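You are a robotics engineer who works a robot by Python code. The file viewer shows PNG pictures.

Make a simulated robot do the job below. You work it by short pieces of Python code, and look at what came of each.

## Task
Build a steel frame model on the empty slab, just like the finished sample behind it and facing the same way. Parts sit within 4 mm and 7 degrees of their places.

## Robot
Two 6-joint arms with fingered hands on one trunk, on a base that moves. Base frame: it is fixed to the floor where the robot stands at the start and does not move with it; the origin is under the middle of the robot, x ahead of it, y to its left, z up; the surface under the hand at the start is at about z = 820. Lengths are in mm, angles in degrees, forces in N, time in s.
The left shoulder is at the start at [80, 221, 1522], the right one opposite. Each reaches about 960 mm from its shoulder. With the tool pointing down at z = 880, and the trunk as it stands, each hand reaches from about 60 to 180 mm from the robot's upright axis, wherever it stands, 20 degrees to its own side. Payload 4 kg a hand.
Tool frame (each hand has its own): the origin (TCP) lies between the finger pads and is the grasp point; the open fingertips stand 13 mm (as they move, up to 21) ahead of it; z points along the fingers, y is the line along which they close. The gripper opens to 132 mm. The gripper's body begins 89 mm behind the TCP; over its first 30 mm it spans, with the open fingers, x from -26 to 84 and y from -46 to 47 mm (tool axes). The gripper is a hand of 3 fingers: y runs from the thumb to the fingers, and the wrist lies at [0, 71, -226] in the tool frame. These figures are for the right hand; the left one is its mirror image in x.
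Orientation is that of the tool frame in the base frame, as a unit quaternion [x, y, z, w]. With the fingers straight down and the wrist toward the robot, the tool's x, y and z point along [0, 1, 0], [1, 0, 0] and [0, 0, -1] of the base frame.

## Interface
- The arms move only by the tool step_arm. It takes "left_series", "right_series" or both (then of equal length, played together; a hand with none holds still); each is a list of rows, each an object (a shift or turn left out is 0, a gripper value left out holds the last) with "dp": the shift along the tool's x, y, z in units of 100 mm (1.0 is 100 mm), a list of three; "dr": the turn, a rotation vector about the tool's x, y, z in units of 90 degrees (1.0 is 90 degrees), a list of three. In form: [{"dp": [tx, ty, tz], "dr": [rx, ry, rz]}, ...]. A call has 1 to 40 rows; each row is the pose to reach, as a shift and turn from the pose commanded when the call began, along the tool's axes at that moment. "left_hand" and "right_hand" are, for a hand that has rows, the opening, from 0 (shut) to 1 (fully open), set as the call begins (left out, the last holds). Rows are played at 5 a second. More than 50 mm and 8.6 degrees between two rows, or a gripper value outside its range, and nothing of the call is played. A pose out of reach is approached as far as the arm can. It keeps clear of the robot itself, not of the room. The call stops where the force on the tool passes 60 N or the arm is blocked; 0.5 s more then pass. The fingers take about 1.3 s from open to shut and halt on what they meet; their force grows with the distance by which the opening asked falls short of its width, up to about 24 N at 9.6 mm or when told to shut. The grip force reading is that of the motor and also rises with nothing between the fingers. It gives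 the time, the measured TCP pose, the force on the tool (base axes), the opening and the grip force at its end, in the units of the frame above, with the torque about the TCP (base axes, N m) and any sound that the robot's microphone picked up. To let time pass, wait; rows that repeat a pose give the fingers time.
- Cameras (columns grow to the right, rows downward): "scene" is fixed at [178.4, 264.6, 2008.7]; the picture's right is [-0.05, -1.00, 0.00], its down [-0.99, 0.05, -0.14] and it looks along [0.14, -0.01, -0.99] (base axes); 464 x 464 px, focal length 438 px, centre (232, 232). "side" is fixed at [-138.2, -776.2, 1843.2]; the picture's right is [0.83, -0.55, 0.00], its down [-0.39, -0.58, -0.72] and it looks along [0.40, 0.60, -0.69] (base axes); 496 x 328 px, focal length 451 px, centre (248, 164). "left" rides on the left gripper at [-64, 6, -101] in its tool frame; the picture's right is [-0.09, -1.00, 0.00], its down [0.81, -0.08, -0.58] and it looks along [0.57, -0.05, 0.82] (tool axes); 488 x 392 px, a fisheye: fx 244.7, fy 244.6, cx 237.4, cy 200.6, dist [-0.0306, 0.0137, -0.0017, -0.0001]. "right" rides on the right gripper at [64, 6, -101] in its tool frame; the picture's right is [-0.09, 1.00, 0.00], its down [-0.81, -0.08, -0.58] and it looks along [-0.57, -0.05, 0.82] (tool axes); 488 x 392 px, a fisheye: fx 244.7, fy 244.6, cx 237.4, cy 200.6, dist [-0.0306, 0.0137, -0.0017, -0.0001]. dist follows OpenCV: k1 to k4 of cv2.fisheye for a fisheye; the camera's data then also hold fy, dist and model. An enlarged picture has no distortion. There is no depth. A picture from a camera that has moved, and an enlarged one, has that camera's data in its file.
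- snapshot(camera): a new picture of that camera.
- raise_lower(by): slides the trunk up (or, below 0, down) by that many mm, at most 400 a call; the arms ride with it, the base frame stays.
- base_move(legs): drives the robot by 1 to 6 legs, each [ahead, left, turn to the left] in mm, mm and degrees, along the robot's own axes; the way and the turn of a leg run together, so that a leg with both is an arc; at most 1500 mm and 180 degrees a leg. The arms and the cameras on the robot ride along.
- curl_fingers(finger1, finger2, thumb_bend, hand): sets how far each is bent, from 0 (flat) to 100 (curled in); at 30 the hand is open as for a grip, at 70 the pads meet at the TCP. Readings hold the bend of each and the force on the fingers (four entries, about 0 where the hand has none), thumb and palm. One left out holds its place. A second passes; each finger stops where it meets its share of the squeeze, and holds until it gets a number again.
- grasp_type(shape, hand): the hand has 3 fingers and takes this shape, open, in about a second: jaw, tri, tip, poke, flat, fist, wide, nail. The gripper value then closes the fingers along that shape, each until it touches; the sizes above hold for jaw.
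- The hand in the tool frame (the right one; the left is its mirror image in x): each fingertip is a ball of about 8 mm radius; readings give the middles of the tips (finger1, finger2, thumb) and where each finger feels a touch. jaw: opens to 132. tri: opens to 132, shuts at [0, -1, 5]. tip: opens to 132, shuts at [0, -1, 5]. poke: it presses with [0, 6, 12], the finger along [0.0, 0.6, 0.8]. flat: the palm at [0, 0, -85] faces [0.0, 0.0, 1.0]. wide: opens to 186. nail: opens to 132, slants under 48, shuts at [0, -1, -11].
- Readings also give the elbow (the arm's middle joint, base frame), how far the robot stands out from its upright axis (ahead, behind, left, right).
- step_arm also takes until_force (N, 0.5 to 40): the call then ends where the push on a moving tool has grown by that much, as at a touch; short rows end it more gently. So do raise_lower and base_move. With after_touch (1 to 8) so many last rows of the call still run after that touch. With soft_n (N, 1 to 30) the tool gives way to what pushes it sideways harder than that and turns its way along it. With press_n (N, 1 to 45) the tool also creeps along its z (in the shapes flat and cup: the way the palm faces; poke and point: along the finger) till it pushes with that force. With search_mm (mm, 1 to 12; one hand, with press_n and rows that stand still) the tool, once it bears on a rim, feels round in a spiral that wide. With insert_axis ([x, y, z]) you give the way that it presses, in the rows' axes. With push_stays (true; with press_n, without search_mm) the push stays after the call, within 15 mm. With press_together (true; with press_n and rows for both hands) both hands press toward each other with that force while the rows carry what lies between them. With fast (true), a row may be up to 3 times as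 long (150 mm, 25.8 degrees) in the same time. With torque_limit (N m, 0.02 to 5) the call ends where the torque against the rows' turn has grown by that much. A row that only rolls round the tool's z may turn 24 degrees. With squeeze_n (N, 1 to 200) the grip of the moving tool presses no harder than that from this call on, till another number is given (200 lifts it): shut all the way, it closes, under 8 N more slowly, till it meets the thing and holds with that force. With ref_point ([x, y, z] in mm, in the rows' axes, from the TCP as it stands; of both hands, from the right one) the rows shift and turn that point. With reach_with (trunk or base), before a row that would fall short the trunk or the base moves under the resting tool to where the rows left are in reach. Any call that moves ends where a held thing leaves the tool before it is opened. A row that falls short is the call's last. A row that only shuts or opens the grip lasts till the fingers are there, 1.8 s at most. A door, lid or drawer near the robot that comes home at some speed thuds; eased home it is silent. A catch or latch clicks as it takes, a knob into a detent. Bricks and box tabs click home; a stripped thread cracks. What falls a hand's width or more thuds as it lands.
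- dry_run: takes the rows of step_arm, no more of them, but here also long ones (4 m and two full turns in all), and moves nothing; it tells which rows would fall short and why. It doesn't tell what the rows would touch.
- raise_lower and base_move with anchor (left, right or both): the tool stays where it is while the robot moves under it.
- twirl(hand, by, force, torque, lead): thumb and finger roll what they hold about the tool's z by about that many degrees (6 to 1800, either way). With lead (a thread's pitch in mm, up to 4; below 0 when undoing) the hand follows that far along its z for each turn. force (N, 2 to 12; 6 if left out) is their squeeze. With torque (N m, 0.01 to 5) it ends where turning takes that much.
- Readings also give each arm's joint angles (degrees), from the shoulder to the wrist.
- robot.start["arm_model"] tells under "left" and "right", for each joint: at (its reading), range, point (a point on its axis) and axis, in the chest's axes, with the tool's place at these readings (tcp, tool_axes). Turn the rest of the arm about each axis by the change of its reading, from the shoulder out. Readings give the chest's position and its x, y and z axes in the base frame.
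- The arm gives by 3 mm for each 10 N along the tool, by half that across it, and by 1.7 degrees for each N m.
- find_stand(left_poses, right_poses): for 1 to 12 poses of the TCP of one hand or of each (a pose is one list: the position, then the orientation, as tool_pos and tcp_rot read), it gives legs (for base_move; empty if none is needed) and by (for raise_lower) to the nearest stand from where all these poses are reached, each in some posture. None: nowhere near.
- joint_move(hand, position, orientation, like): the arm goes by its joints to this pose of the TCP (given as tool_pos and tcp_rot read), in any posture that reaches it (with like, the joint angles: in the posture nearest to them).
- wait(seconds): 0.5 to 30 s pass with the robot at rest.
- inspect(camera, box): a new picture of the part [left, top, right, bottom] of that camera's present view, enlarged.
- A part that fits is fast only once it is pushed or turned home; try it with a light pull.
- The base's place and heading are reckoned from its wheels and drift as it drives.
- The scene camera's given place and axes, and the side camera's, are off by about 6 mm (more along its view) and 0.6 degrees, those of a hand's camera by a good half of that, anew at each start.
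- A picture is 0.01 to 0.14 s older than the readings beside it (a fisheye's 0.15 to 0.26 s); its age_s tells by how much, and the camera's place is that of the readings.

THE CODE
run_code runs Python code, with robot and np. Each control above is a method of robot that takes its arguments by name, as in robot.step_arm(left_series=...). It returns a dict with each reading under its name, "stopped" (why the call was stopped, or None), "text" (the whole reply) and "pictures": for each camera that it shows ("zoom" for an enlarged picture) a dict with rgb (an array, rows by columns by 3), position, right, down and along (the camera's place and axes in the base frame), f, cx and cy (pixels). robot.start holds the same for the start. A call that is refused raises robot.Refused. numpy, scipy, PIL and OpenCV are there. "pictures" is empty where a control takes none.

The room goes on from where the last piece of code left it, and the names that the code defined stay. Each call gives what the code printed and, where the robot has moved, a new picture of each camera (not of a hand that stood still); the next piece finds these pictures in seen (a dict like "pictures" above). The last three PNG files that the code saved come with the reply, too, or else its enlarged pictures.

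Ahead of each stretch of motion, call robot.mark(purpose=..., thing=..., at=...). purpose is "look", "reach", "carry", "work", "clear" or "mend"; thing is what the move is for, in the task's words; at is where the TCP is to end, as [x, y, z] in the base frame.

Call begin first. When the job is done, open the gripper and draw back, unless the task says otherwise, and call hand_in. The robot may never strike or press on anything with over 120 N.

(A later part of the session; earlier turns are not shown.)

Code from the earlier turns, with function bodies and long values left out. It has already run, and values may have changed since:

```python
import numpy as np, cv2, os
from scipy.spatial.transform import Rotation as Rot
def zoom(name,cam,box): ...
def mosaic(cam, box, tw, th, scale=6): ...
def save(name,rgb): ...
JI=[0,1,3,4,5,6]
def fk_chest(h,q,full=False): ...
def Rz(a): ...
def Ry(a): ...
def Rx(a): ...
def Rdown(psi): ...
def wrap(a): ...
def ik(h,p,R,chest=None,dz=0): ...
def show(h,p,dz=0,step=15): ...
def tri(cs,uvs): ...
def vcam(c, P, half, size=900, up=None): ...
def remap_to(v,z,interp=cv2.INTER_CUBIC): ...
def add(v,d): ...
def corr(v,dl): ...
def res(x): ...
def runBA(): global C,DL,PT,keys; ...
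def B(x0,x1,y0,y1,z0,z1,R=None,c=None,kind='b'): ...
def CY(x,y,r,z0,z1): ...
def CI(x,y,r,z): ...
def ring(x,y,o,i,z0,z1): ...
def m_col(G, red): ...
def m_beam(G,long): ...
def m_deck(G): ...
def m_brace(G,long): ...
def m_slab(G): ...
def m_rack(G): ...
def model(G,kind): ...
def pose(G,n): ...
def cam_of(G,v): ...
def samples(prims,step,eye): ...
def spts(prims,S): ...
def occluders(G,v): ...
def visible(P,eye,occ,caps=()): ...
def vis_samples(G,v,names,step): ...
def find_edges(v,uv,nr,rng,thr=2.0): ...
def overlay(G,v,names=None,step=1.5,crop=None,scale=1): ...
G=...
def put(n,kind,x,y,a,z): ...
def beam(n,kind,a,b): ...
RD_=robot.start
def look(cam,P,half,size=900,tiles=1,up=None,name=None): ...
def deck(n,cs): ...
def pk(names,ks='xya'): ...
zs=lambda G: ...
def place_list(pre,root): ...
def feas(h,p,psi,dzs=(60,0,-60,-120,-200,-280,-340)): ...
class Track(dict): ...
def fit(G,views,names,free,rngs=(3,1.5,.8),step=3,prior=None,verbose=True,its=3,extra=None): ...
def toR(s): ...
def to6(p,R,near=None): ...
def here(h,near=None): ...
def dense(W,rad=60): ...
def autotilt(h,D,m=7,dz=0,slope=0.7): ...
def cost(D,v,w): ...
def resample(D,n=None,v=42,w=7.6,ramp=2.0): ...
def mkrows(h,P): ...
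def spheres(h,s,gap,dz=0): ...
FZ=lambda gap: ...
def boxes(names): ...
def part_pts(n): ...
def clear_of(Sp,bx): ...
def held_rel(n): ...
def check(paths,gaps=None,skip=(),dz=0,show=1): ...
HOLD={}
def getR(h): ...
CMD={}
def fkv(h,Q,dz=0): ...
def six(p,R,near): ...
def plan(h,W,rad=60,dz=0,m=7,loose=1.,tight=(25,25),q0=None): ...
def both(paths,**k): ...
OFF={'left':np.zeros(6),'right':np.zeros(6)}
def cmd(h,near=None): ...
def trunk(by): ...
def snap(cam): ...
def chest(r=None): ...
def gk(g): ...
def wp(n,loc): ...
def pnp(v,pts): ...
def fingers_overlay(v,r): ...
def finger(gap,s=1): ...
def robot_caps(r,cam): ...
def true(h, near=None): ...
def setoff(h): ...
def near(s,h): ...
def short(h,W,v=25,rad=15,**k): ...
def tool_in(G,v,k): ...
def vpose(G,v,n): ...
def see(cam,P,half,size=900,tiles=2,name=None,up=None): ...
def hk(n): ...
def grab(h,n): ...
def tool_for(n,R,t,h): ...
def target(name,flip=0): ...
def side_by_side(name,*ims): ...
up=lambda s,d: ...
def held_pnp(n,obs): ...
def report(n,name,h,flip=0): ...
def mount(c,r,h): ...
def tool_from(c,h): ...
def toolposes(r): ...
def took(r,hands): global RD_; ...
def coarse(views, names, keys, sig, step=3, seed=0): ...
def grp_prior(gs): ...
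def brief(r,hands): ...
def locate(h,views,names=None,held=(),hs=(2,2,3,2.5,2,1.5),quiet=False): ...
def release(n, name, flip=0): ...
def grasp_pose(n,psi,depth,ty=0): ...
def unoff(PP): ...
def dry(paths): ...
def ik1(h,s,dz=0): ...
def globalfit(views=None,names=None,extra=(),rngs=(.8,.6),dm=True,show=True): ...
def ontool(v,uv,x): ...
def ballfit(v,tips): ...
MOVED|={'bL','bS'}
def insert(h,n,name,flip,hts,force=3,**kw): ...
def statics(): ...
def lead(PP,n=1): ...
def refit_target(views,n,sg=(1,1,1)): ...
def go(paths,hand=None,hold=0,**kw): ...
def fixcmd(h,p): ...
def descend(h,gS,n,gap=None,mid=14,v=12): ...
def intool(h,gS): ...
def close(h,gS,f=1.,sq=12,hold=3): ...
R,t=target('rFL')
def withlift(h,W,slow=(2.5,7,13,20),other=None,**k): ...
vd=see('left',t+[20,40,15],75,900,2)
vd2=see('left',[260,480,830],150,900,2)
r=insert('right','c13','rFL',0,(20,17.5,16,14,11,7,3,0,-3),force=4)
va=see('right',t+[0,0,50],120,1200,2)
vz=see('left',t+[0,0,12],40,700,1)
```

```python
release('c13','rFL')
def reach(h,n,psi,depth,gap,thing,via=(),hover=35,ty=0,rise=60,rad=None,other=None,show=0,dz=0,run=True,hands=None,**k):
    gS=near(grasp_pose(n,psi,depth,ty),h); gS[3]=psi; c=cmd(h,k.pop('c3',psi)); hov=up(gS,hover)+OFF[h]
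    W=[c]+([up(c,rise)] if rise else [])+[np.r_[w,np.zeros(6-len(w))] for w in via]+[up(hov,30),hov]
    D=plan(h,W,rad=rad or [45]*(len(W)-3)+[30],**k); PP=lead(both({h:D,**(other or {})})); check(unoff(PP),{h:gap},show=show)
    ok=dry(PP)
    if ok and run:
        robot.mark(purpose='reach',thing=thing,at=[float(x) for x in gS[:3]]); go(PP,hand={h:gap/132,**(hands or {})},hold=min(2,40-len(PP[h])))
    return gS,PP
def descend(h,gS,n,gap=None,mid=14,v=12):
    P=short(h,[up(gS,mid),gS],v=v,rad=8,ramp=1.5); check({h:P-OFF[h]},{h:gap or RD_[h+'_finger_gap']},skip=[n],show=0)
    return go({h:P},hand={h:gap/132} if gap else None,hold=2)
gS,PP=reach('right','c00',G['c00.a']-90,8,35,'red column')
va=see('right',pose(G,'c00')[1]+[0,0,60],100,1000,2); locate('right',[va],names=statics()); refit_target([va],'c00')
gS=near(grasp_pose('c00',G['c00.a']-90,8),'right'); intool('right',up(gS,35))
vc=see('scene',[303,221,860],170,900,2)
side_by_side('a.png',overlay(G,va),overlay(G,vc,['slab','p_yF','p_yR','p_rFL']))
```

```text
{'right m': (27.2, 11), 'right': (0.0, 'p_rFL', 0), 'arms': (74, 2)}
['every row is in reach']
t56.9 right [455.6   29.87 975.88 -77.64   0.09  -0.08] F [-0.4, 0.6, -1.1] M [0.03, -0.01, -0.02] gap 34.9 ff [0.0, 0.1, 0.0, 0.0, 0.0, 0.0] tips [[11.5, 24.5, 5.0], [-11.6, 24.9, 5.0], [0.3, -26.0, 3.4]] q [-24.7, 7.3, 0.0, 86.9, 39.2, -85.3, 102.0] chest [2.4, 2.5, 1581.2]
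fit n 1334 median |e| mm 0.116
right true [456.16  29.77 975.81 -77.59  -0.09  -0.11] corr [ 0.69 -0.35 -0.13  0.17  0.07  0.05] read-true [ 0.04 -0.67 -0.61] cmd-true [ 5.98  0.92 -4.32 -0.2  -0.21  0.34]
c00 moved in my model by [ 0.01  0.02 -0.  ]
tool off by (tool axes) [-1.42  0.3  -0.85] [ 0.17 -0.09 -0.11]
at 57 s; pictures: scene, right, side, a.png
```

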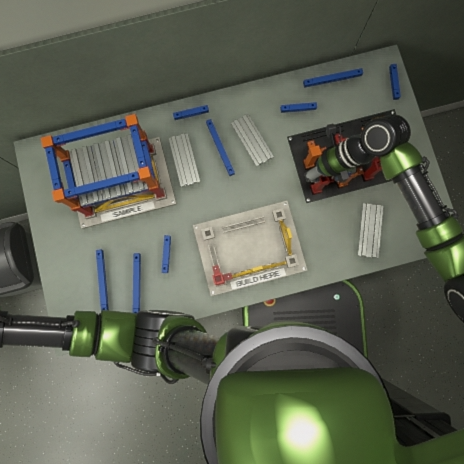

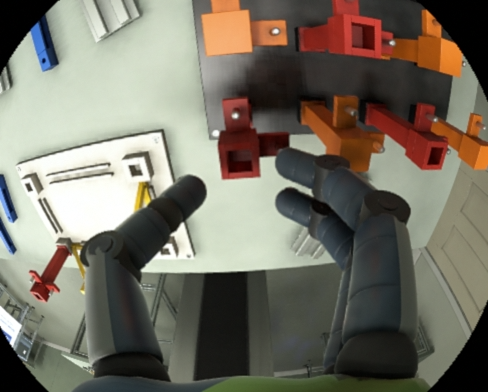

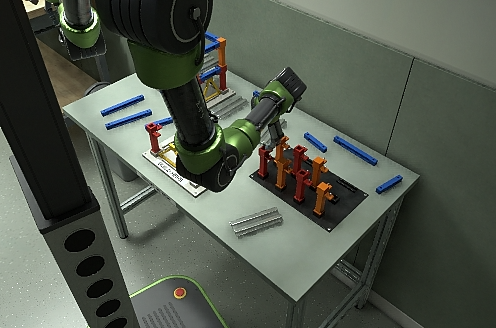

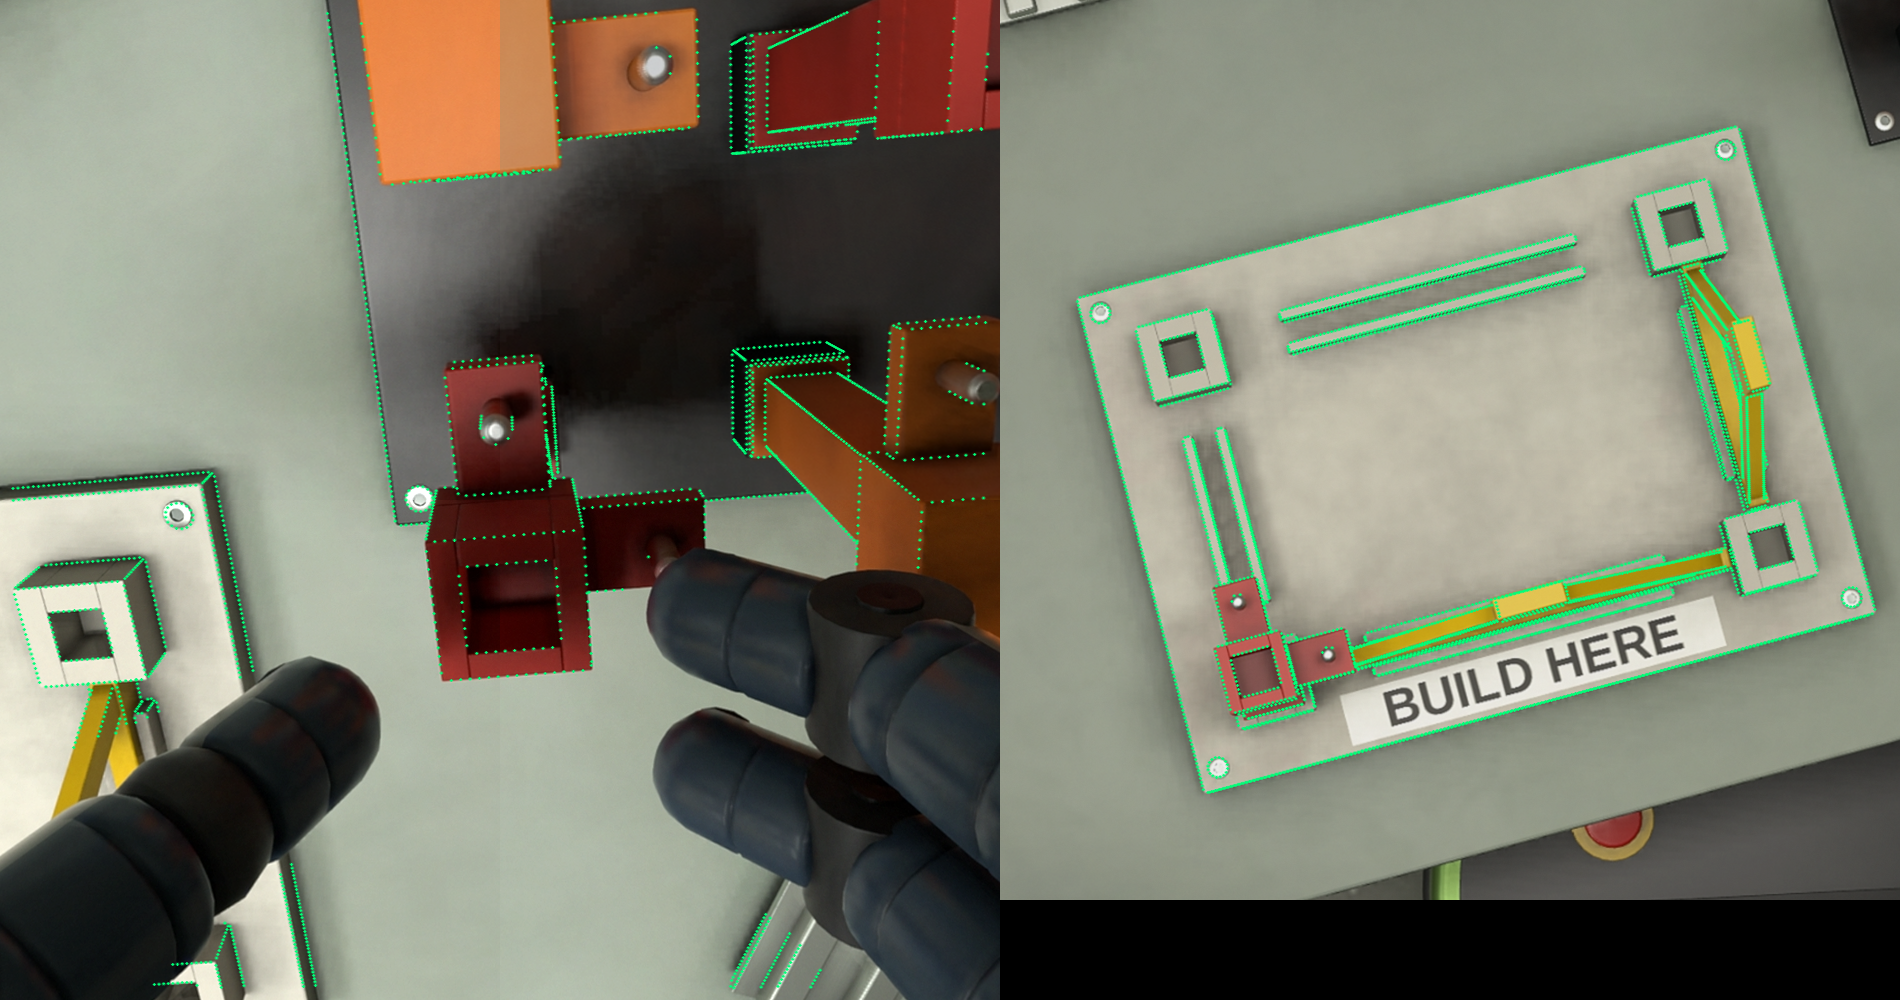

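```python
def grip(h,n,gS,sq=14,half=85,zc=70,tol=.9,gap=None,mid=14,names=None,hs=(1,1,1,1,1,1.5)):
    descend(h,gS,n,gap,mid); P=pose(G,n)[1]+[0,0,zc]
    va=see(h,P,half,1000,2); locate(h,[va],names=names or statics()); e=intool(h,gS)
    if np.abs(e).max()>3: print('too far off, not closing'); return va
    close(h,gS,f=.8 if np.abs(e[:2]).max()>tol else 0,sq=sq,hold=2)
    MOVED.add(n); va=see(h,P,half,1000,2); locate(h,[va],names=names or statics()); grab(h,n); va['held']=dict(HOLD)
    ks=hk(n); coarse([va],[n],ks,hs,step=2); fit(G,[va],[n],ks,rngs=(1,.6,.5),step=1.5); print('held',np.array([G[k] for k in ks]))
    return va
va=grip('right','c00',gS)
R,t=target('rBL'); sT=tool_for('c00',R,t,'right'); sT[3]=sT[3]%360+(360 if sT[3]%360<cmd('right')[3] else 0); print(sT,cmd('right'))
c=cmd('right'); hov=up(sT,24)+OFF['right']
W=[up(c,140),np.r_[480,170,1095,c[3]+120,0,0],np.r_[380,300,1070,hov[3]-15,0,0],up(hov,50),hov]
PP=withlift('right',W,rad=[45,200,90,40],tight=(80,25),loose=2); print(len(PP['right'])); check(unoff(PP),dict(right=22),show=2)
save('a.png',overlay(G,va))
```

```text
{'right m': (30.0, 0), 'right': (14.1, 'c01', 4), 'arms': (300, 0)}
t58.6 right [459.64  33.38 937.47 -78.06  -0.     0.11] F [0.0, -0.2, 1.8] M [-0.06, 0.02, 0.0] gap 35.3 ff [0.0, 2.7, 0.0, 0.0, 0.0, 0.0] tips [[11.5, 24.5, 5.0], [-11.6, 24.9, 5.0], [0.3, -26.0, 3.4]] q [-24.9, 8.2, 0.0, 79.5, 39.7, -79.8, 98.2] chest [2.3, 2.3, 1581.2]
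fit n 1247 median |e| mm 0.121
right true [458.92  31.79 938.28 -78.06  -0.12   0.27] corr [-0.95 -1.83  0.97  0.14 -0.13  0.01] read-true [-1.82  1.71 -1.18] cmd-true [ 4.55 -0.5  -2.65  0.09 -0.09  0.07]
tool off by (tool axes) [ 1.7  -1.09  1.68] [-0.3  -0.12  0.27]
t59.9 right [457.42  30.38 938.55 -78.01  -0.05   0.05] F [0.3, -1.0, -1.0] M [-0.04, -0.04, -0.01] gap 20.7 ff [5.9, 5.3, 0.0, 0.1, 10.5, 0.0] tips [[11.8, 17.2, 5.3], [-12.6, 19.5, 5.4], [0.5, -18.0, 4.4]] q [-24.7, 7.9, 0.0, 80.1, 39.7, -80.1, 98.2] chest [2.7, 2.3, 1581.2]
fit n 1035 median |e| mm 0.122
right true [457.71  29.98 939.02 -77.93  -0.08   0.11] corr [ 0.2  -0.39  0.53  0.05 -0.04  0.08] read-true [-1.01  0.32 -0.72] cmd-true [ 4.61  0.17 -2.04 -0.03 -0.12  0.23]
in hand [-0.32 -0.28 99.39]
fit n 260 median |e| mm 0.064
held [-0.51 -0.11 99.12  0.07  0.75  0.39]
[346.06 331.56 946.78 192.46  -0.01  -0.64] [462.32  30.15 936.98 -77.96  -0.21   0.34]
46
 0 | r [458  30 942 -78   0   0] q[-25   8  80  40 -81  98] m 34   18 c01 held   -5 rack | arms 300
 2 | r [458  30 952 -78   0   0] q[-25   8  82  40 -82 100] m 33   24 c01 held   -2 rack | arms 300
 4 | r [458  30 969 -78   0   0] q[-25   8  85  39 -84 102] m 31   36 c01 held   16 rack | arms 300
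 6 | r [ 458   30 1042  -78    0    0] q[-25   8  97  39 -94 109] m 21   95 c01 held   50 c01 | arms 300
 8 | r [ 455   52 1086  -67    0    0] q[ -27   13   98   41 -104  107] m 11  137 c10 held   61 c10 | arms 298
10 | r [ 476   96 1082  -52    0   -1] q[ -31   22   84   42 -108   95] m  7  131 c10 held   56 c10 | arms 290
12 | r [ 512  153 1079  -37    0    0] q[ -34   35   62   40 -109   80] m  6  143 c10 held   88 c10 | arms 272
14 | r [ 526  188 1080  -22    0   -1] q[ -37   47   42   35 -109   64] m  6  136 wall held  117 c10 | arms 250
16 | r [ 524  202 1081   -7    1   -1] q[ -39   53   29   29 -110   50] m  5  131 wall held  131 K2 | arms 233
18 | r [ 516  208 1081    8    2    0] q[ -41   56   25   21 -113   36] m  2  138 wall held  132 K2 | arms 221
20 | r [ 510  213 1081   23    3    0] q[ -43   56   25   13 -115   22] m -0  149 wall held  134 L3 | arms 214
22 | r [ 506  220 1082   38    5    0] q[ -45   56   25    5 -116    8] m -1  161 wall held  133 L3 | arms 206
24 | r [ 501  226 1083   53    5   -1] q[ -47   56   25   -4 -116   -6] m -1  175 wall held  133 L3 | arms 198
26 | r [ 491  231 1082   68    3   -1] q[ -49   56   25  -12 -116  -20] m -1  176 s_oFR held  132 L3 | arms 188
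28 | r [ 482  238 1082   83    1    0] q[ -52   56   25  -21 -114  -33] m  1  164 s_oFR held  133 L3 | arms 177
30 | r [ 471  249 1082   97    0    0] q[ -55   54   27  -28 -111  -46] m  4  153 s_oFR held  134 L3 | arms 166
32 | r [ 455  259 1082  112   -1    1] q[ -57   50   37  -34 -109  -60] m  6  141 s_oFR held  138 L3 | arms 154
34 | r [ 434  263 1081  127    0    1] q[ -60   43   49  -38 -107  -74] m  8  144 s_oFR held  137 slab | arms 140
36 | r [ 413  265 1079  142    1    1] q[ -62   36   61  -40 -102  -87] m 13  156 s_oFR held  130 slab | arms 125
38 | r [ 396  269 1079  157    1    0] q[-64  32  68 -39 -96 -99] m 19  166 s_oFR held  127 slab | arms 111
40 | r [ 382  282 1077  172    1    0] q[ -65   30   72  -37  -88 -110] m 27  166 s_oFR held  119 slab | arms 96
42 | r [ 362  316 1048  187    0   -1] q[ -68   30   66  -35  -76 -116] m 39  119 s_oFR held   87 slab | arms 73
44 | r [346 332 981 192   0  -1] q[ -70   32   51  -37  -64 -112] m 37   73 p_rFL held   19 slab | arms 64
45 | r [346 332 971 192   0  -1] q[ -70   33   48  -37  -62 -110] m 37   68 p_rFL held    9 slab | arms 67
{'right m': (-1.3, 23), 'right': (18.5, 'c01', 0), 'arms': (64, 43)}
at 60 s; pictures: scene, right, side, a.png
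```

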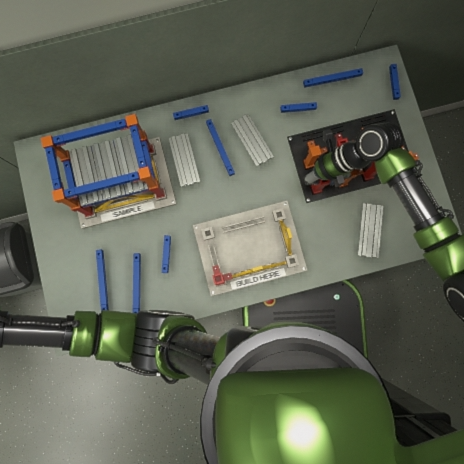

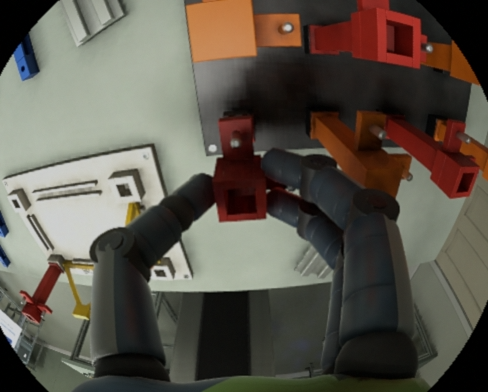

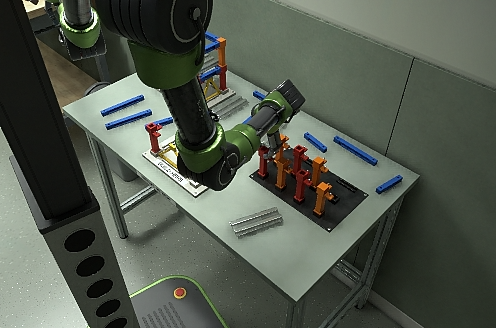

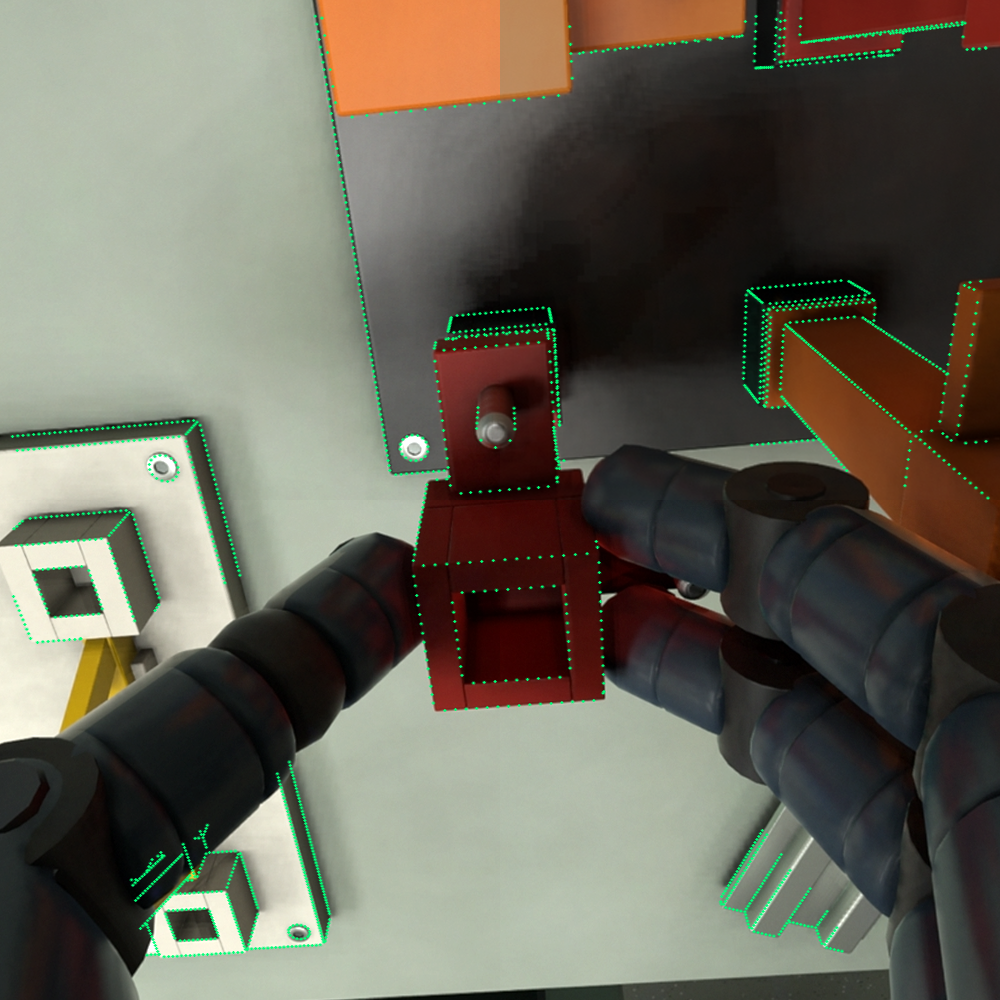

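```python
def withlift(h,W,slow=(3,9,18),other=None,w=7.6,**k):
    c=cmd(h,W[0][3]); pre=np.array([up(c,d) for d in slow]); D=plan(h,[pre[-1]]+W,**k)
    P=np.r_[pre,resample(D,ramp=2,w=w)]; PP={h:P}
    for o,Do in (other or {}).items():
        n=max(len(P),len(resample(Do))); PP[o]=resample(Do,n)
        if n>len(P): PP[h]=np.r_[pre,resample(D,n-len(pre),ramp=2,w=w)]
    return PP
OFF['right'][:3]=[4.6,0.5,-3.0]; hov=up(sT,24)+OFF['right']
W=[up(c,50),np.r_[450,130,990,c[3]+40,0,0],np.r_[500,215,990,c[3]+120,0,0],np.r_[400,290,1005,hov[3]-35,0,0],up(hov,35),hov]
PP=withlift('right',W,rad=[30,150,200,90,30],tight=(40,25),loose=1,w=8.4,m=5); print(len(PP['right'])); check(unoff(PP),dict(right=22),show=2); dry(PP)
```

```text
39
 0 | r [458  30 943 -78   0   0] q[-25   8  80  40 -81  99] m 34   19 c01 held   -5 rack | arms 300
 2 | r [458  30 958 -78   0   0] q[-25   8  83  39 -83 100] m 32   27 c01 held    4 rack | arms 300
 4 | r [455  44 992 -73   0   0] q[-26   9  87  39 -89 102] m 26   57 c10 held   38 rack | arms 299
 6 | r [448  90 993 -57   1   0] q[-32  15  80  40 -94  92] m 21   62 c10 held   52 slab | arms 294
 8 | r [451 125 992 -41   1   0] q[ -35   22   69   39 -100   80] m 15   76 c10 held   47 slab | arms 286
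10 | r [459 150 993 -24   0   0] q[ -38   30   57   36 -105   66] m 10   87 c10 held   54 slab | arms 274
12 | r [467 167 993  -8   0   0] q[ -40   38   44   30 -108   50] m  7  104 c10 held   59 table | arms 258
14 | r [471 179 994   9   2   0] q[ -42   43   34   21 -109   34] m  6  118 c10 held   59 table | arms 243
16 | r [471 189 995  25   3   1] q[ -44   47   28   12 -109   19] m  6  120 p_yR held   60 table | arms 230
18 | r [469 197 996  42   5   0] q[ -47   48   26    3 -109    5] m  6  122 p_yR held   61 table | arms 219
20 | r [464 207 997  58   5  -1] q[ -49   48   26   -6 -108   -9] m  7  128 p_yR held   63 table | arms 209
22 | r [459 217 998  75   4  -2] q[ -52   48   26  -15 -106  -22] m  9  136 p_yR held   64 table | arms 198
24 | r [ 451  229 1000   91    3   -2] q[ -54   48   26  -23 -103  -35] m 12  145 p_yR held   65 table | arms 184
26 | r [ 442  243 1001  107    2   -2] q[ -57   47   29  -30 -100  -48] m 15  144 s_oFR held   66 slab | arms 168
28 | r [ 432  257 1003  124    1   -1] q[-60  44  34 -35 -96 -62] m 19  137 s_oFR held   63 slab | arms 152
30 | r [ 420  269 1004  140    1   -1] q[-62  40  43 -38 -90 -76] m 25  139 s_oFR held   61 slab | arms 138
32 | r [ 405  278 1007  157    1   -1] q[-63  35  52 -39 -84 -90] m 31  136 p_rFL held   60 slab | arms 125
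34 | r [ 384  289 1009  173    1   -1] q[ -65   30   59  -37  -78 -103] m 37  120 p_rFL held   54 slab | arms 106
36 | r [ 353  323 1008  189    0   -1] q[ -69   31   58  -35  -70 -113] m 38   95 p_rFL held   46 slab | arms 70
38 | r [346 332 971 192   0  -1] q[ -70   33   48  -37  -62 -110] m 37   68 p_rFL held    9 slab | arms 67
{'right m': (5.7, 15), 'right': (18.9, 'c01', 0), 'arms': (64, 37)}
['right hand would fall short: row 27, 28, 29, 30, 31, 32, 33, 34, 35, 36, 37, 38, 39 (row 27: the arm is stretched; short by 8.0 mm and 341.0 degrees; another posture of the arm reaches the last pose; with reach_with the robot looks for a place from which the rows are in reach)']
at 60 s; pictures: scene, side
```

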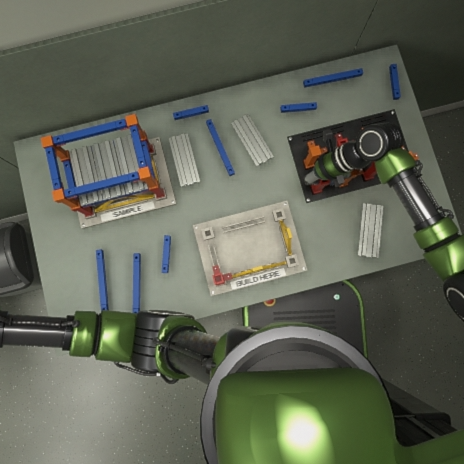

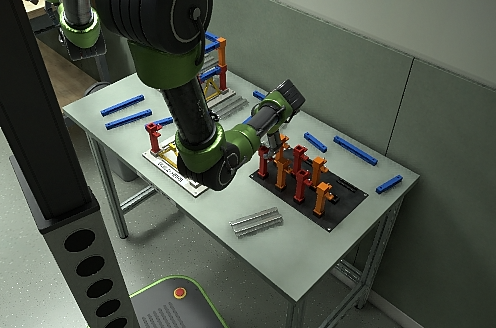

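```python
def mkrows(h,P):
    p0,R0=CMD[h]; out=[]; prev=np.zeros(3)
    for s in P:
        r=Rot.from_matrix(R0.T@toR(s)).as_rotvec(); n=np.linalg.norm(r)
        if n>1e-6:
            r2=r*(1-2*np.pi/n)
            if np.linalg.norm(r2-prev)<np.linalg.norm(r-prev): r=r2
        prev=r; out.append(dict(dp=[round(float(x),5) for x in R0.T@(s[:3]-p0)/100],dr=[round(float(x),5) for x in r/(np.pi/2)]))
    return out
rows=mkrows('right',PP['right']); dr=np.array([x['dr'] for x in rows]); print(np.linalg.norm(np.diff(dr,axis=0),axis=1).max()*90, np.linalg.norm(np.diff([x['dp'] for x in rows],axis=0),axis=1).max()*100)
assert dry(PP)
robot.mark(purpose='carry',thing='red column',at=list(sT[:3]))
r=go(PP,hold=1)
def measure(h,n,name,flip=0,half=120,zc=50,names=None,others=(),hs=(2,2,3,2.5,2,1.5)):
    R,t=target(name,flip); va=see(h,t+[0,0,zc],half,1200,3); vs=[va]+[see(c,t+[0,0,zc],90,900,1) for c in others]
    locate(h,vs,names=names or ['slab'],held=[n],hs=hs); report(n,name,h,flip); return vs
vs=measure('right','c00','rBL',others=('side','scene'))
save('a.png',overlay(G,vs[0])); side_by_side('b.png',*[overlay(G,v,['slab','c00'])[:,150:750] for v in vs[1:]])
```

```text
8.481188381353194 29.392032474805145
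['every row is in reach']
t68.3 right [ 346.57  330.9   970.43 -167.7     0.12   -0.66] F [-0.8, 0.0, -1.0] M [0.01, 0.01, -0.02] gap 20.7 ff [6.9, 5.8, 0.0, 0.0, 12.5, 0.0] tips [[11.8, 17.2, 5.3], [-11.8, 18.1, 4.2], [0.5, -18.0, 4.4]] q [-69.7, 32.6, 0.0, 48.8, -37.4, -62.2, -110.3] chest [1.4, 3.3, 1581.0]
fit n 837 median |e| mm 0.061
fit n 538 median |e| mm 0.149
held c00 [-2.96  0.43 98.69 -0.07 -0.63  0.87] sd [0.09 0.06 0.08 0.04 0.05 0.11]
right true [ 347.02  330.46  972.01 -167.61   -0.01   -0.62] corr [ 0.29 -0.4   1.62 -0.02 -0.14  0.09] read-true [-0.42 -0.06 -1.31] cmd-true [ 3.65  1.6  -4.24  0.04 -0.12  0.2 ]
part vs place: shift [-1.12  0.15 25.69] turn [-0.14  1.36 -0.55]
at 68 s; pictures: scene, right, side, a.png, b.png
```

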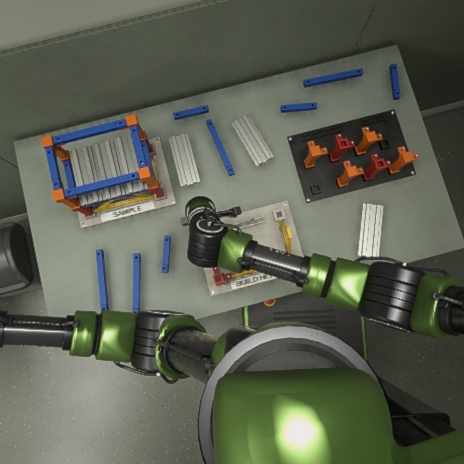

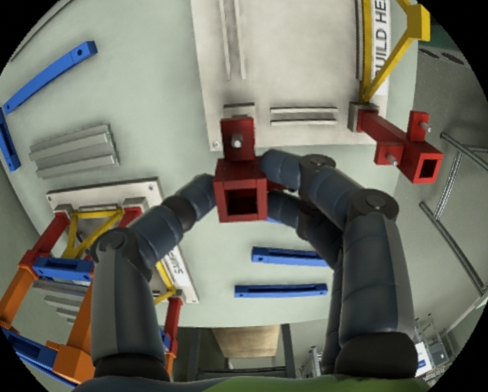

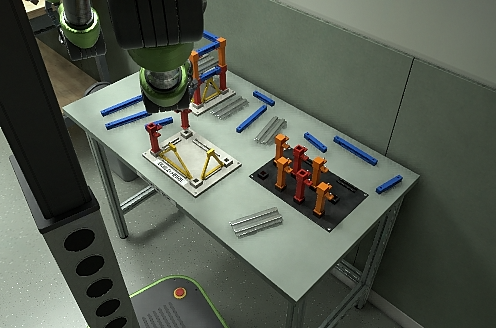

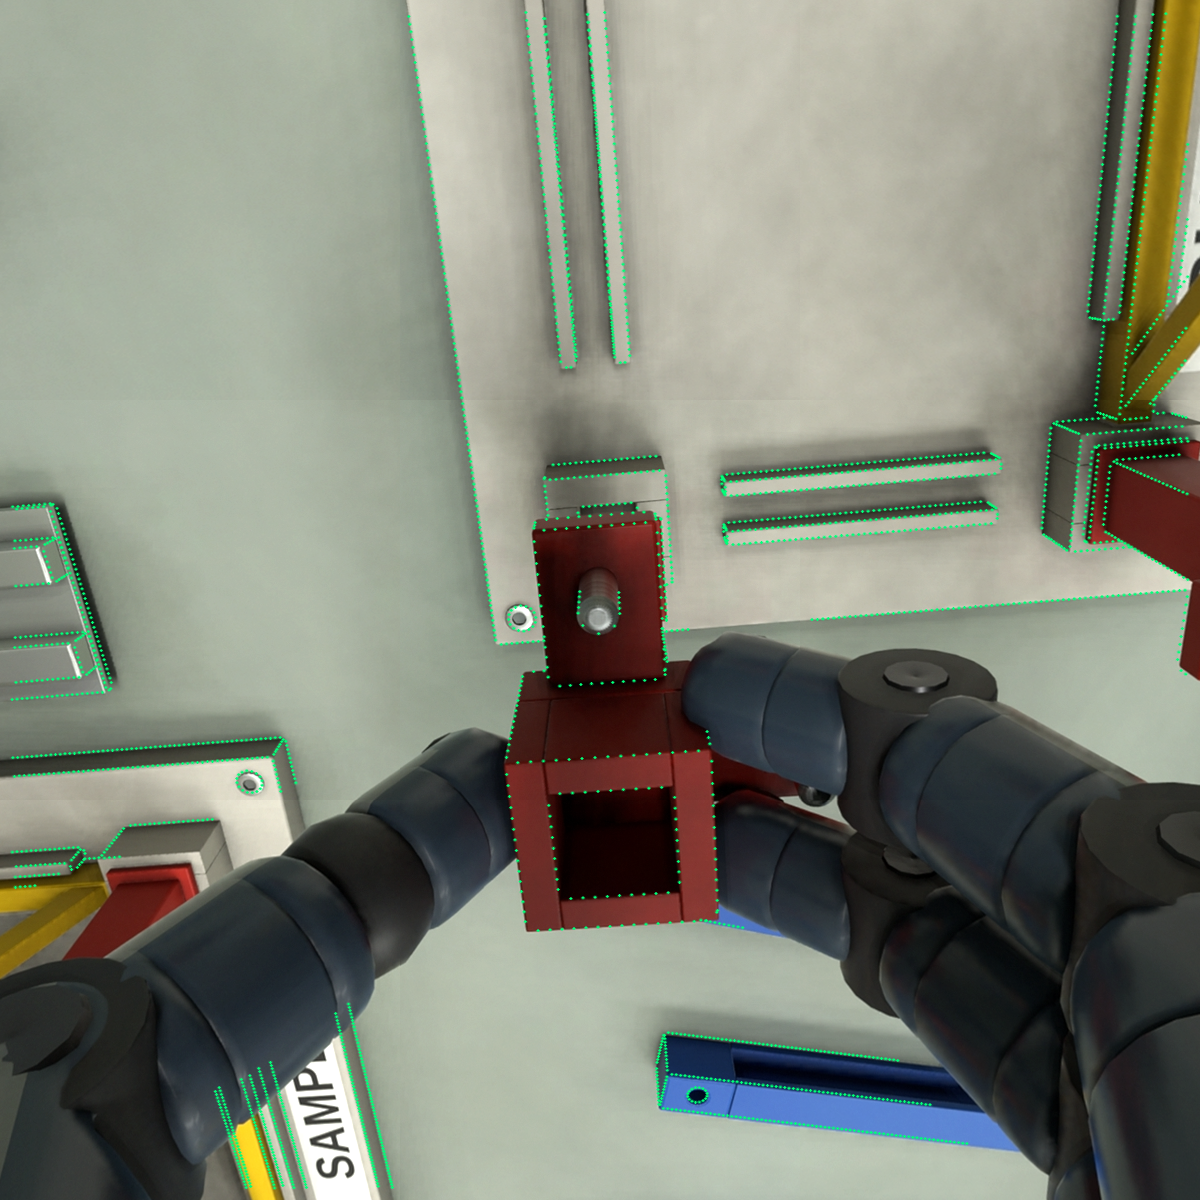

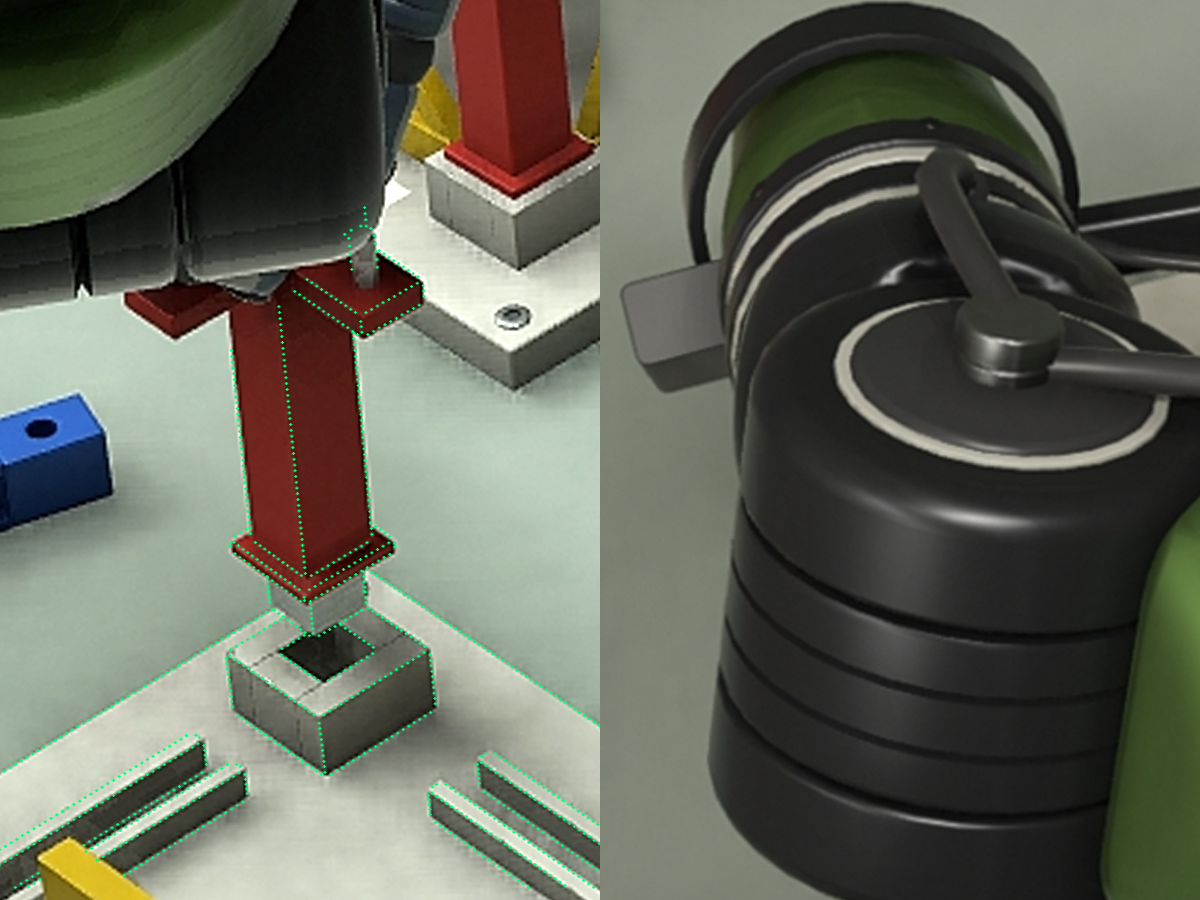

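```python
OFF['right'][:3]=[4.0,1.1,-3.3]
r=insert('right','c00','rBL',0,(21,18,16.5,14,11,7,3,0,-3),force=4)
vs=measure('right','c00','rBL',others=('side',))
side_by_side('a.png',overlay(G,vs[0])[300:1000,300:1000],vs[1]['rgb'][:,150:750])
```

```text
t70.8 right [ 346.42  332.61  945.77 -167.2     0.26    1.  ] F [-0.1, 0.3, -0.3] M [0.02, 0.05, 0.0] gap 20.6 ff [7.2, 6.0, 0.0, 0.0, 13.0, 0.0] tips [[11.8, 17.2, 5.3], [-11.8, 18.1, 4.2], [0.5, -18.0, 4.4]] q [-70.0, 36.5, 0.0, 37.9, -40.2, -57.8, -106.1] chest [2.5, 4.8, 1581.6]
  >> stopped in row 9 (right hand): the force on the tool changed by as much as was asked; the commanded pose now lies on the row's line, as far along as the tool got []
fit n 822 median |e| mm 0.085
fit n 655 median |e| mm 0.122
held c00 [-3.32  0.26 97.75  0.16 -1.08  0.65] sd [0.08 0.06 0.06 0.04 0.05 0.1 ]
right true [ 346.35  331.33  946.16 -167.18    0.06    0.91] corr [-0.36 -1.52  0.26  0.14 -0.17  0.02] read-true [ 0.35  0.67 -0.26] cmd-true [ 4.04  1.35 -3.3   0.16 -0.33  0.04]
part vs place: shift [ 0.14 -0.28  0.69] turn [0.02 0.28 0.09]
at 71 s; pictures: scene, right, side, a.png
```

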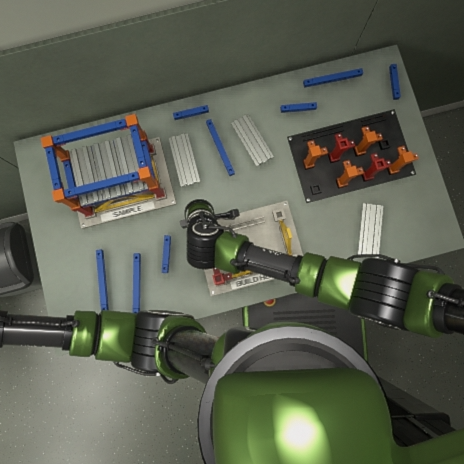

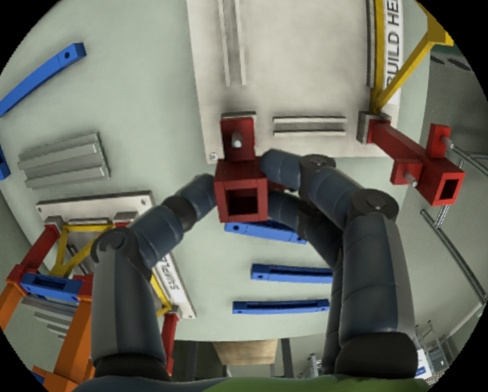

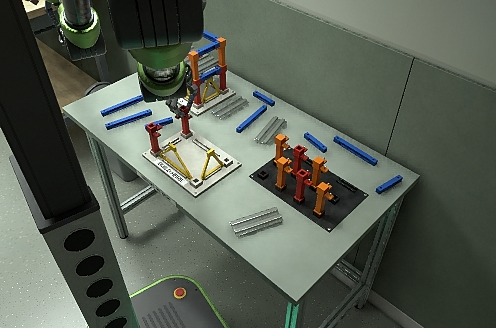

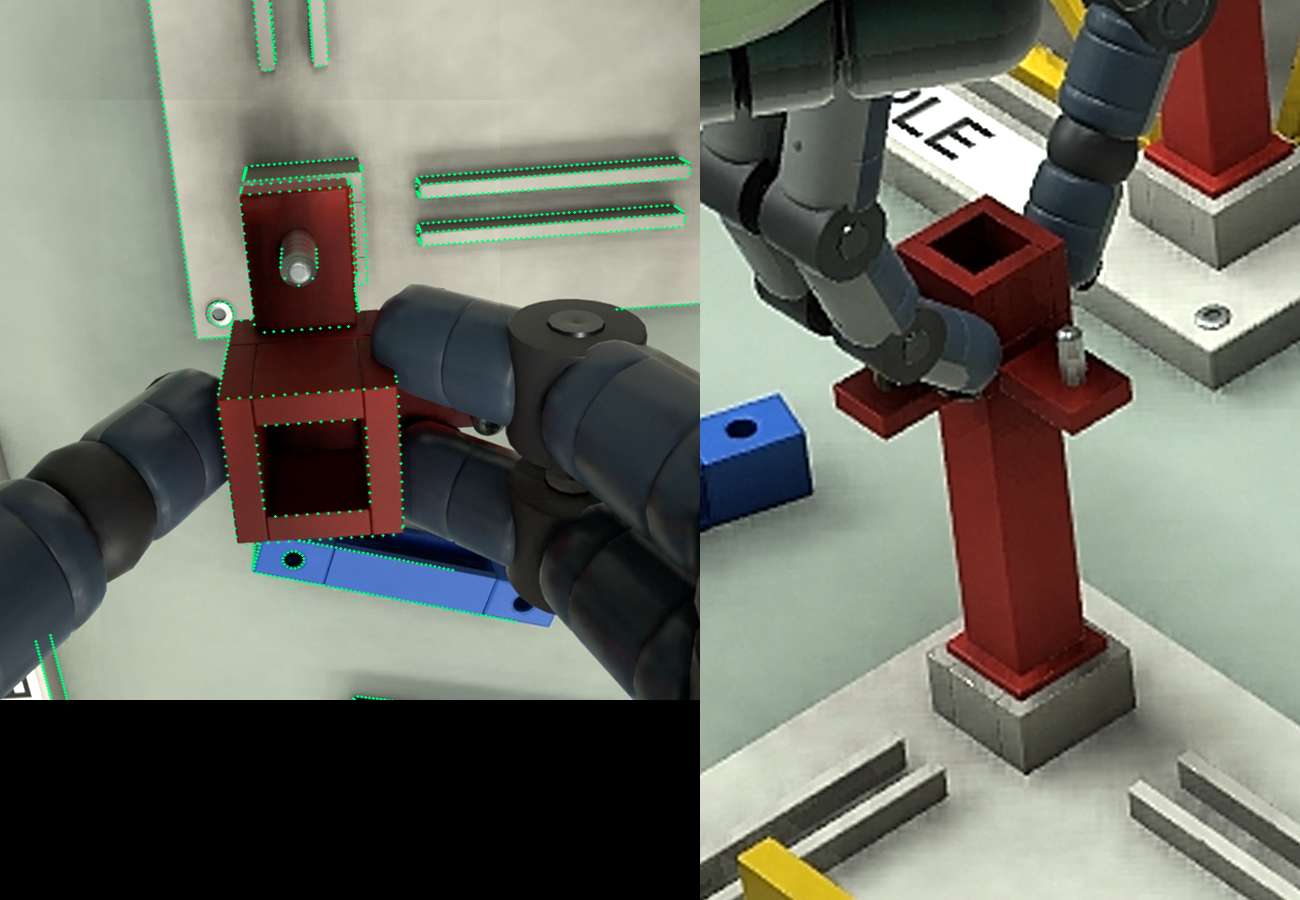

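```python
release('c00','rBL')
cr=cmd('right',192)
Dr=plan('right',[cr,up(cr,60),[520,120,1040,90,0,0],[660,-200,1060,-10,0,0],[560,-440,1120,-110,0,0]],rad=[40,200,200],tight=(30,0),loose=2,m=5)
cl=cmd('left',-70); OFF['left'][:3]=[2.2,2.5,-1]
gS=grasp_pose('c02',G['c02.a'],7); hov=up(gS,35)+OFF['left']
Dl=plan('left',[cl,[310,560,1130,-70,0,0],[440,280,1090,-60,0,0],[500,0,1020,-10,0,0],up(hov,20),hov],rad=[150,150,100,20],tight=(0,20),m=5)
PP=lead(both({'right':Dr,'left':Dl},w=8.3)); print(len(PP['left'])); check(unoff(PP),dict(right=35,left=35),show=3); dry(PP)
```

```text
42
 0 | l [ 128  788 1111  -70    0    0] q[  82   21   91  -18  -76 -153] m 19  251 p_rFL | r [346 331 946 193   0   1] q[ -70   36   38  -40  -58 -106] m 36   -1 p_rBL | arms 71
 3 | l [ 169  736 1115  -69    0    0] q[  75   16  100  -22  -82 -148] m 24  216 s_oFL | r [ 362  304 1014  188    1    0] q[ -67   29   63  -35  -73 -115] m 40   50 p_rBL | arms 60
 6 | l [ 229  658 1122  -68    0    0] q[  64    8  111  -28  -90 -140] m 25  161 s_oFL | r [ 409  239 1024  163    1    0] q[ -61   26   68  -38  -86 -103] m 29   88 p_rBL | arms 94
 9 | l [ 286  577 1124  -70    0    0] q[  51    3  118  -34  -97 -133] m 18  132 s_2F | r [ 449  200 1029  139    1    0] q[-55  30  64 -39 -97 -87] m 18  131 p_rBL | arms 114
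12 | l [ 337  492 1120  -74    0   -1] q[  36   -1  121  -39 -103 -125] m 12  101 s_oFR | r [ 493  164 1035  114    0    1] q[ -49   35   55  -37 -106  -71] m  9  114 c10 | arms 110
15 | l [ 379  403 1110  -80    0   -1] q[  19   -3  122  -43 -107 -116] m  8   87 s_oFR | r [ 546  116 1039   89    0    1] q[ -41   43   42  -31 -112  -53] m  3   89 c10 | arms 97
18 | l [ 412  311 1092  -82    0    3] q[   3   -5  121  -43 -110 -101] m  5  104 s_oFR | r [ 593   47 1044   64   -1    1] q[ -31   50   30  -22 -114  -37] m  1   97 c10 | arms 102
21 | l [ 445  225 1068  -75    9   14] q[  -8   -7  118  -35 -110  -74] m  5  144 p_rBL | r [ 620  -29 1050   40   -1    1] q[ -21   51   28  -13 -118  -21] m -3   81 wall | arms 131
24 | l [ 466  165 1050  -61   22   16] q[ -13   -7  115  -24 -110  -47] m  5  135 c10 | r [ 638  -97 1056   15   -1    0] q[ -12   51   28   -2 -121   -3] m -6   71 wall | arms 174
27 | l [ 481  118 1038  -42   32   11] q[ -17   -5  111  -12 -110  -23] m  5  103 c10 | r [ 656 -155 1060  -10    0    0] q[  -5   52   28   10 -119   16] m -4   74 wall | arms 207
30 | l [ 493   78 1027  -19   35    0] q[ -20   -1  106    0 -110    1] m  5   75 c10 | r [ 673 -206 1064  -34    1   -1] q[   2   52   29   21 -114   35] m  1   87 wall | arms 223
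33 | l [ 501   35 1017    2   29   -9] q[ -23    4   98   12 -110   23] m  5   62 c10 | r [ 675 -260 1072  -59    1    0] q[   9   47   41   31 -112   56] m  3  121 wall | arms 226
36 | l [ 503  -19 1007   18   16  -10] q[ -26   13   86   23 -110   45] m  5   45 c01 | r [ 640 -321 1084  -84    0    0] q[  17   36   62   39 -111   77] m  4  167 wall | arms 204
39 | l [ 494 -101  995   17    2   -1] q[ -33   30   57   31 -110   55] m  5   39 c02 | r [ 575 -406 1113 -107    0    1] q[  29   26   83   43 -111   94] m  4  243 c03 | arms 175
41 | l [ 489 -114  976   12    0    0] q[ -34   35   45   29 -108   49] m  7   23 c02 | r [ 556 -441 1123 -110    0    0] q[  33   27   83   43 -114   94] m  1  271 c03 | arms 197
{'left m': (4.5, 39), 'left': (22.8, 'c02', 41), 'right m': (-5.9, 24), 'right': (-0.9, 'p_rBL', 0), 'arms': (49, 2)}
Traceback (most recent call last):
  File "code71", line 8, in <module>
    PP=lead(both({'right':Dr,'left':Dl},w=8.3)); print(len(PP['left'])); check(unoff(PP),dict(right=35,left=35),show=3); dry(PP)
                                                                                                                         ~~~^^^^
  File "code46", line 3, in dry
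    r=robot.dry_run(**{h+'_series':mkrows(h,P) for h,P in paths.items()}); L=[l for l in r['text'].split('\n') if 'fingertips' not in l]; print(L); return 'every row is in reach' in r['text'] and 'short' not in r['text']
Refused: the rows must be a list of 1 to 40 entries
at 71 s; pictures: none, as the robot has not moved
```

```python
lib8=r'''
def jplan(h,W,frac=.5,dz=0):
    W=[np.r_[w,np.zeros(6-len(w))].astype(float) if not isinstance(w,dict) else w for w in W]
    Q=[]
    for w in W:
        if isinstance(w,dict): Q.append(np.array(w['q'],float)); continue
        q,m=ik1(h,w,dz)
        if q is None or m<0: print('jplan: waypoint',w,'margin',m,q)
        Q.append(q[JI])
    out=[Q[0]]; nm=lambda d:np.abs(d).max()
    def line(b):
        a=out[-1]; n=max(1,int(nm(b-a)/.7)); out.extend(a+(b-a)*t for t in np.arange(1,n+1)/n)
    for i in range(1,len(Q)-1):
        a,b,c=Q[i-1:i+2]; la,lc=nm(a-b),nm(c-b)
        fa=min(frac,4*lc/la); fc=min(frac,4*la/lc)
        A=b+(a-b)*fa; C_=b+(c-b)*fc; line(A); n=max(3,int((nm(A-b)+nm(C_-b))/.7))
        out.extend((1-t)**2*A+2*t*(1-t)*b+t*t*C_ for t in np.arange(1,n+1)/n)
    line(Q[-1]); P=six(*fkv(h,np.array(out),dz),0); P[:,3]=np.degrees(np.unwrap(np.radians(P[:,3]))); P[:,3]+=360*np.round((W[0][3]-P[0,3])/360)
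    u=np.linspace(0,1,len(P))[:,None]; e=W[-1]-P[-1] if not isinstance(W[-1],dict) else np.zeros(6); e[3]=wrap(e[3])
    return P+(W[0]-P[0])*(1-u)+e*u
'''
open('lib8.py','w').write(lib8); exec(lib8)
Dr=jplan('right',[cr,up(cr,70),[560,-440,1090,-120,0,0]])
Dl=jplan('left',[cl,[400,330,1090,-90,0,0],up(hov,25)+[0,0,0,0,4,0],hov])
PP=lead(both({'right':Dr,'left':Dl},w=8.3)); print(len(PP['left'])); check(unoff(PP),dict(right=35,left=35),show=3)
```

```text
43
 0 | l [ 128  788 1111  -70    0    0] q[  82   21   91  -18  -76 -153] m 19  251 p_rFL | r [346 331 946 193   0   1] q[ -70   36   38  -40  -58 -106] m 36   -1 p_rBL | arms 71
 3 | l [ 181  760 1105  -72    1    0] q[  75   19   94  -20  -79 -150] m 22  209 s_oFL | r [365 330 996 185   2  -3] q[ -67   33   53  -35  -67 -108] m 40   32 p_rBL | arms 65
 6 | l [ 255  707 1097  -75    2    0] q[  66   15   98  -23  -83 -144] m 28  130 s_oFL | r [ 414  316 1012  165    9  -13] q[-60  31  58 -28 -72 -94] m 43   56 p_rBL | arms 108
 9 | l [ 317  642 1091  -78    3   -1] q[  55   11  102  -27  -87 -138] m 28   77 s_oFL | r [ 472  295 1027  145   18  -21] q[-52  30  61 -23 -75 -79] m 40  107 p_rBL | arms 146
12 | l [ 366  566 1087  -81    3   -1] q[  44    7  107  -30  -91 -132] m 24   53 s_2F | r [ 534  262 1043  124   29  -24] q[-45  30  64 -17 -78 -64] m 37  159 c10 | arms 183
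15 | l [ 405  484 1083  -83    4    0] q[  32    4  110  -33  -96 -124] m 19   29 s_oFR | r [ 597  213 1059  102   39  -24] q[-37  29  66 -11 -81 -48] m 34  133 c10 | arms 199
18 | l [ 443  402 1075  -83    6    4] q[  20    2  112  -33 -100 -111] m 15   18 s_oFR | r [ 655  147 1072   75   47  -18] q[-30  28  68  -6 -83 -33] m 32  113 wall | arms 199
21 | l [ 481  320 1064  -80   11    8] q[  10    2  110  -30 -103  -95] m 12   60 s_oFR | r [ 701   66 1081   43   51   -6] q[-22  28  70   0 -86 -17] m 29   82 wall | arms 201
24 | l [ 516  238 1052  -73   18   11] q[   1    3  106  -24 -106  -76] m  9  140 s_oFR | r [ 730  -25 1086    9   51    9] q[-15  27  72   6 -88   0] m 27   75 wall | arms 196
27 | l [ 549  154 1039  -62   26    9] q[  -8    7   99  -17 -108  -53] m  7  112 c10 | r [ 739 -120 1087  -21   45   19] q[ -7  27  74  12 -91  16] m 24   84 wall | arms 205
30 | l [ 572   74 1025  -42   31    2] q[ -15   13   89   -6 -109  -28] m  6   64 c10 | r [ 728 -212 1085  -46   35   23] q[  1  26  76  18 -94  33] m 21  115 wall | arms 211
33 | l [ 575    8 1012  -22   28   -6] q[ -21   18   79    4 -110   -3] m  5   50 c10 | r [ 697 -294 1082  -68   25   22] q[  9  25  78  24 -97  50] m 18  159 wall | arms 214
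36 | l [ 554  -48 1001   -6   19   -8] q[ -27   24   70   14 -111   20] m  4   39 c11 | r [ 651 -363 1081  -88   14   17] q[  18   25   80   30 -100   68] m 15  194 wall | arms 203
39 | l [514 -95 995   7   8  -4] q[ -32   29   59   24 -111   42] m  4   36 c02 | r [ 596 -415 1086 -107    5    8] q[  27   24   82   37 -103   87] m 12  236 c03 | arms 190
42 | l [ 489 -114  976   12    0    0] q[ -34   35   45   29 -108   49] m  7   23 c02 | r [ 556 -441 1093 -120    0    0] q[  33   24   83   41 -105   99] m 10  255 c03 | arms 197
{'left m': (4.1, 38), 'left': (17.8, 's_oFR', 18), 'right m': (10.2, 42), 'right': (-0.9, 'p_rBL', 0), 'arms': (53, 2)}
at 71 s; pictures: none, as the robot has not moved
```

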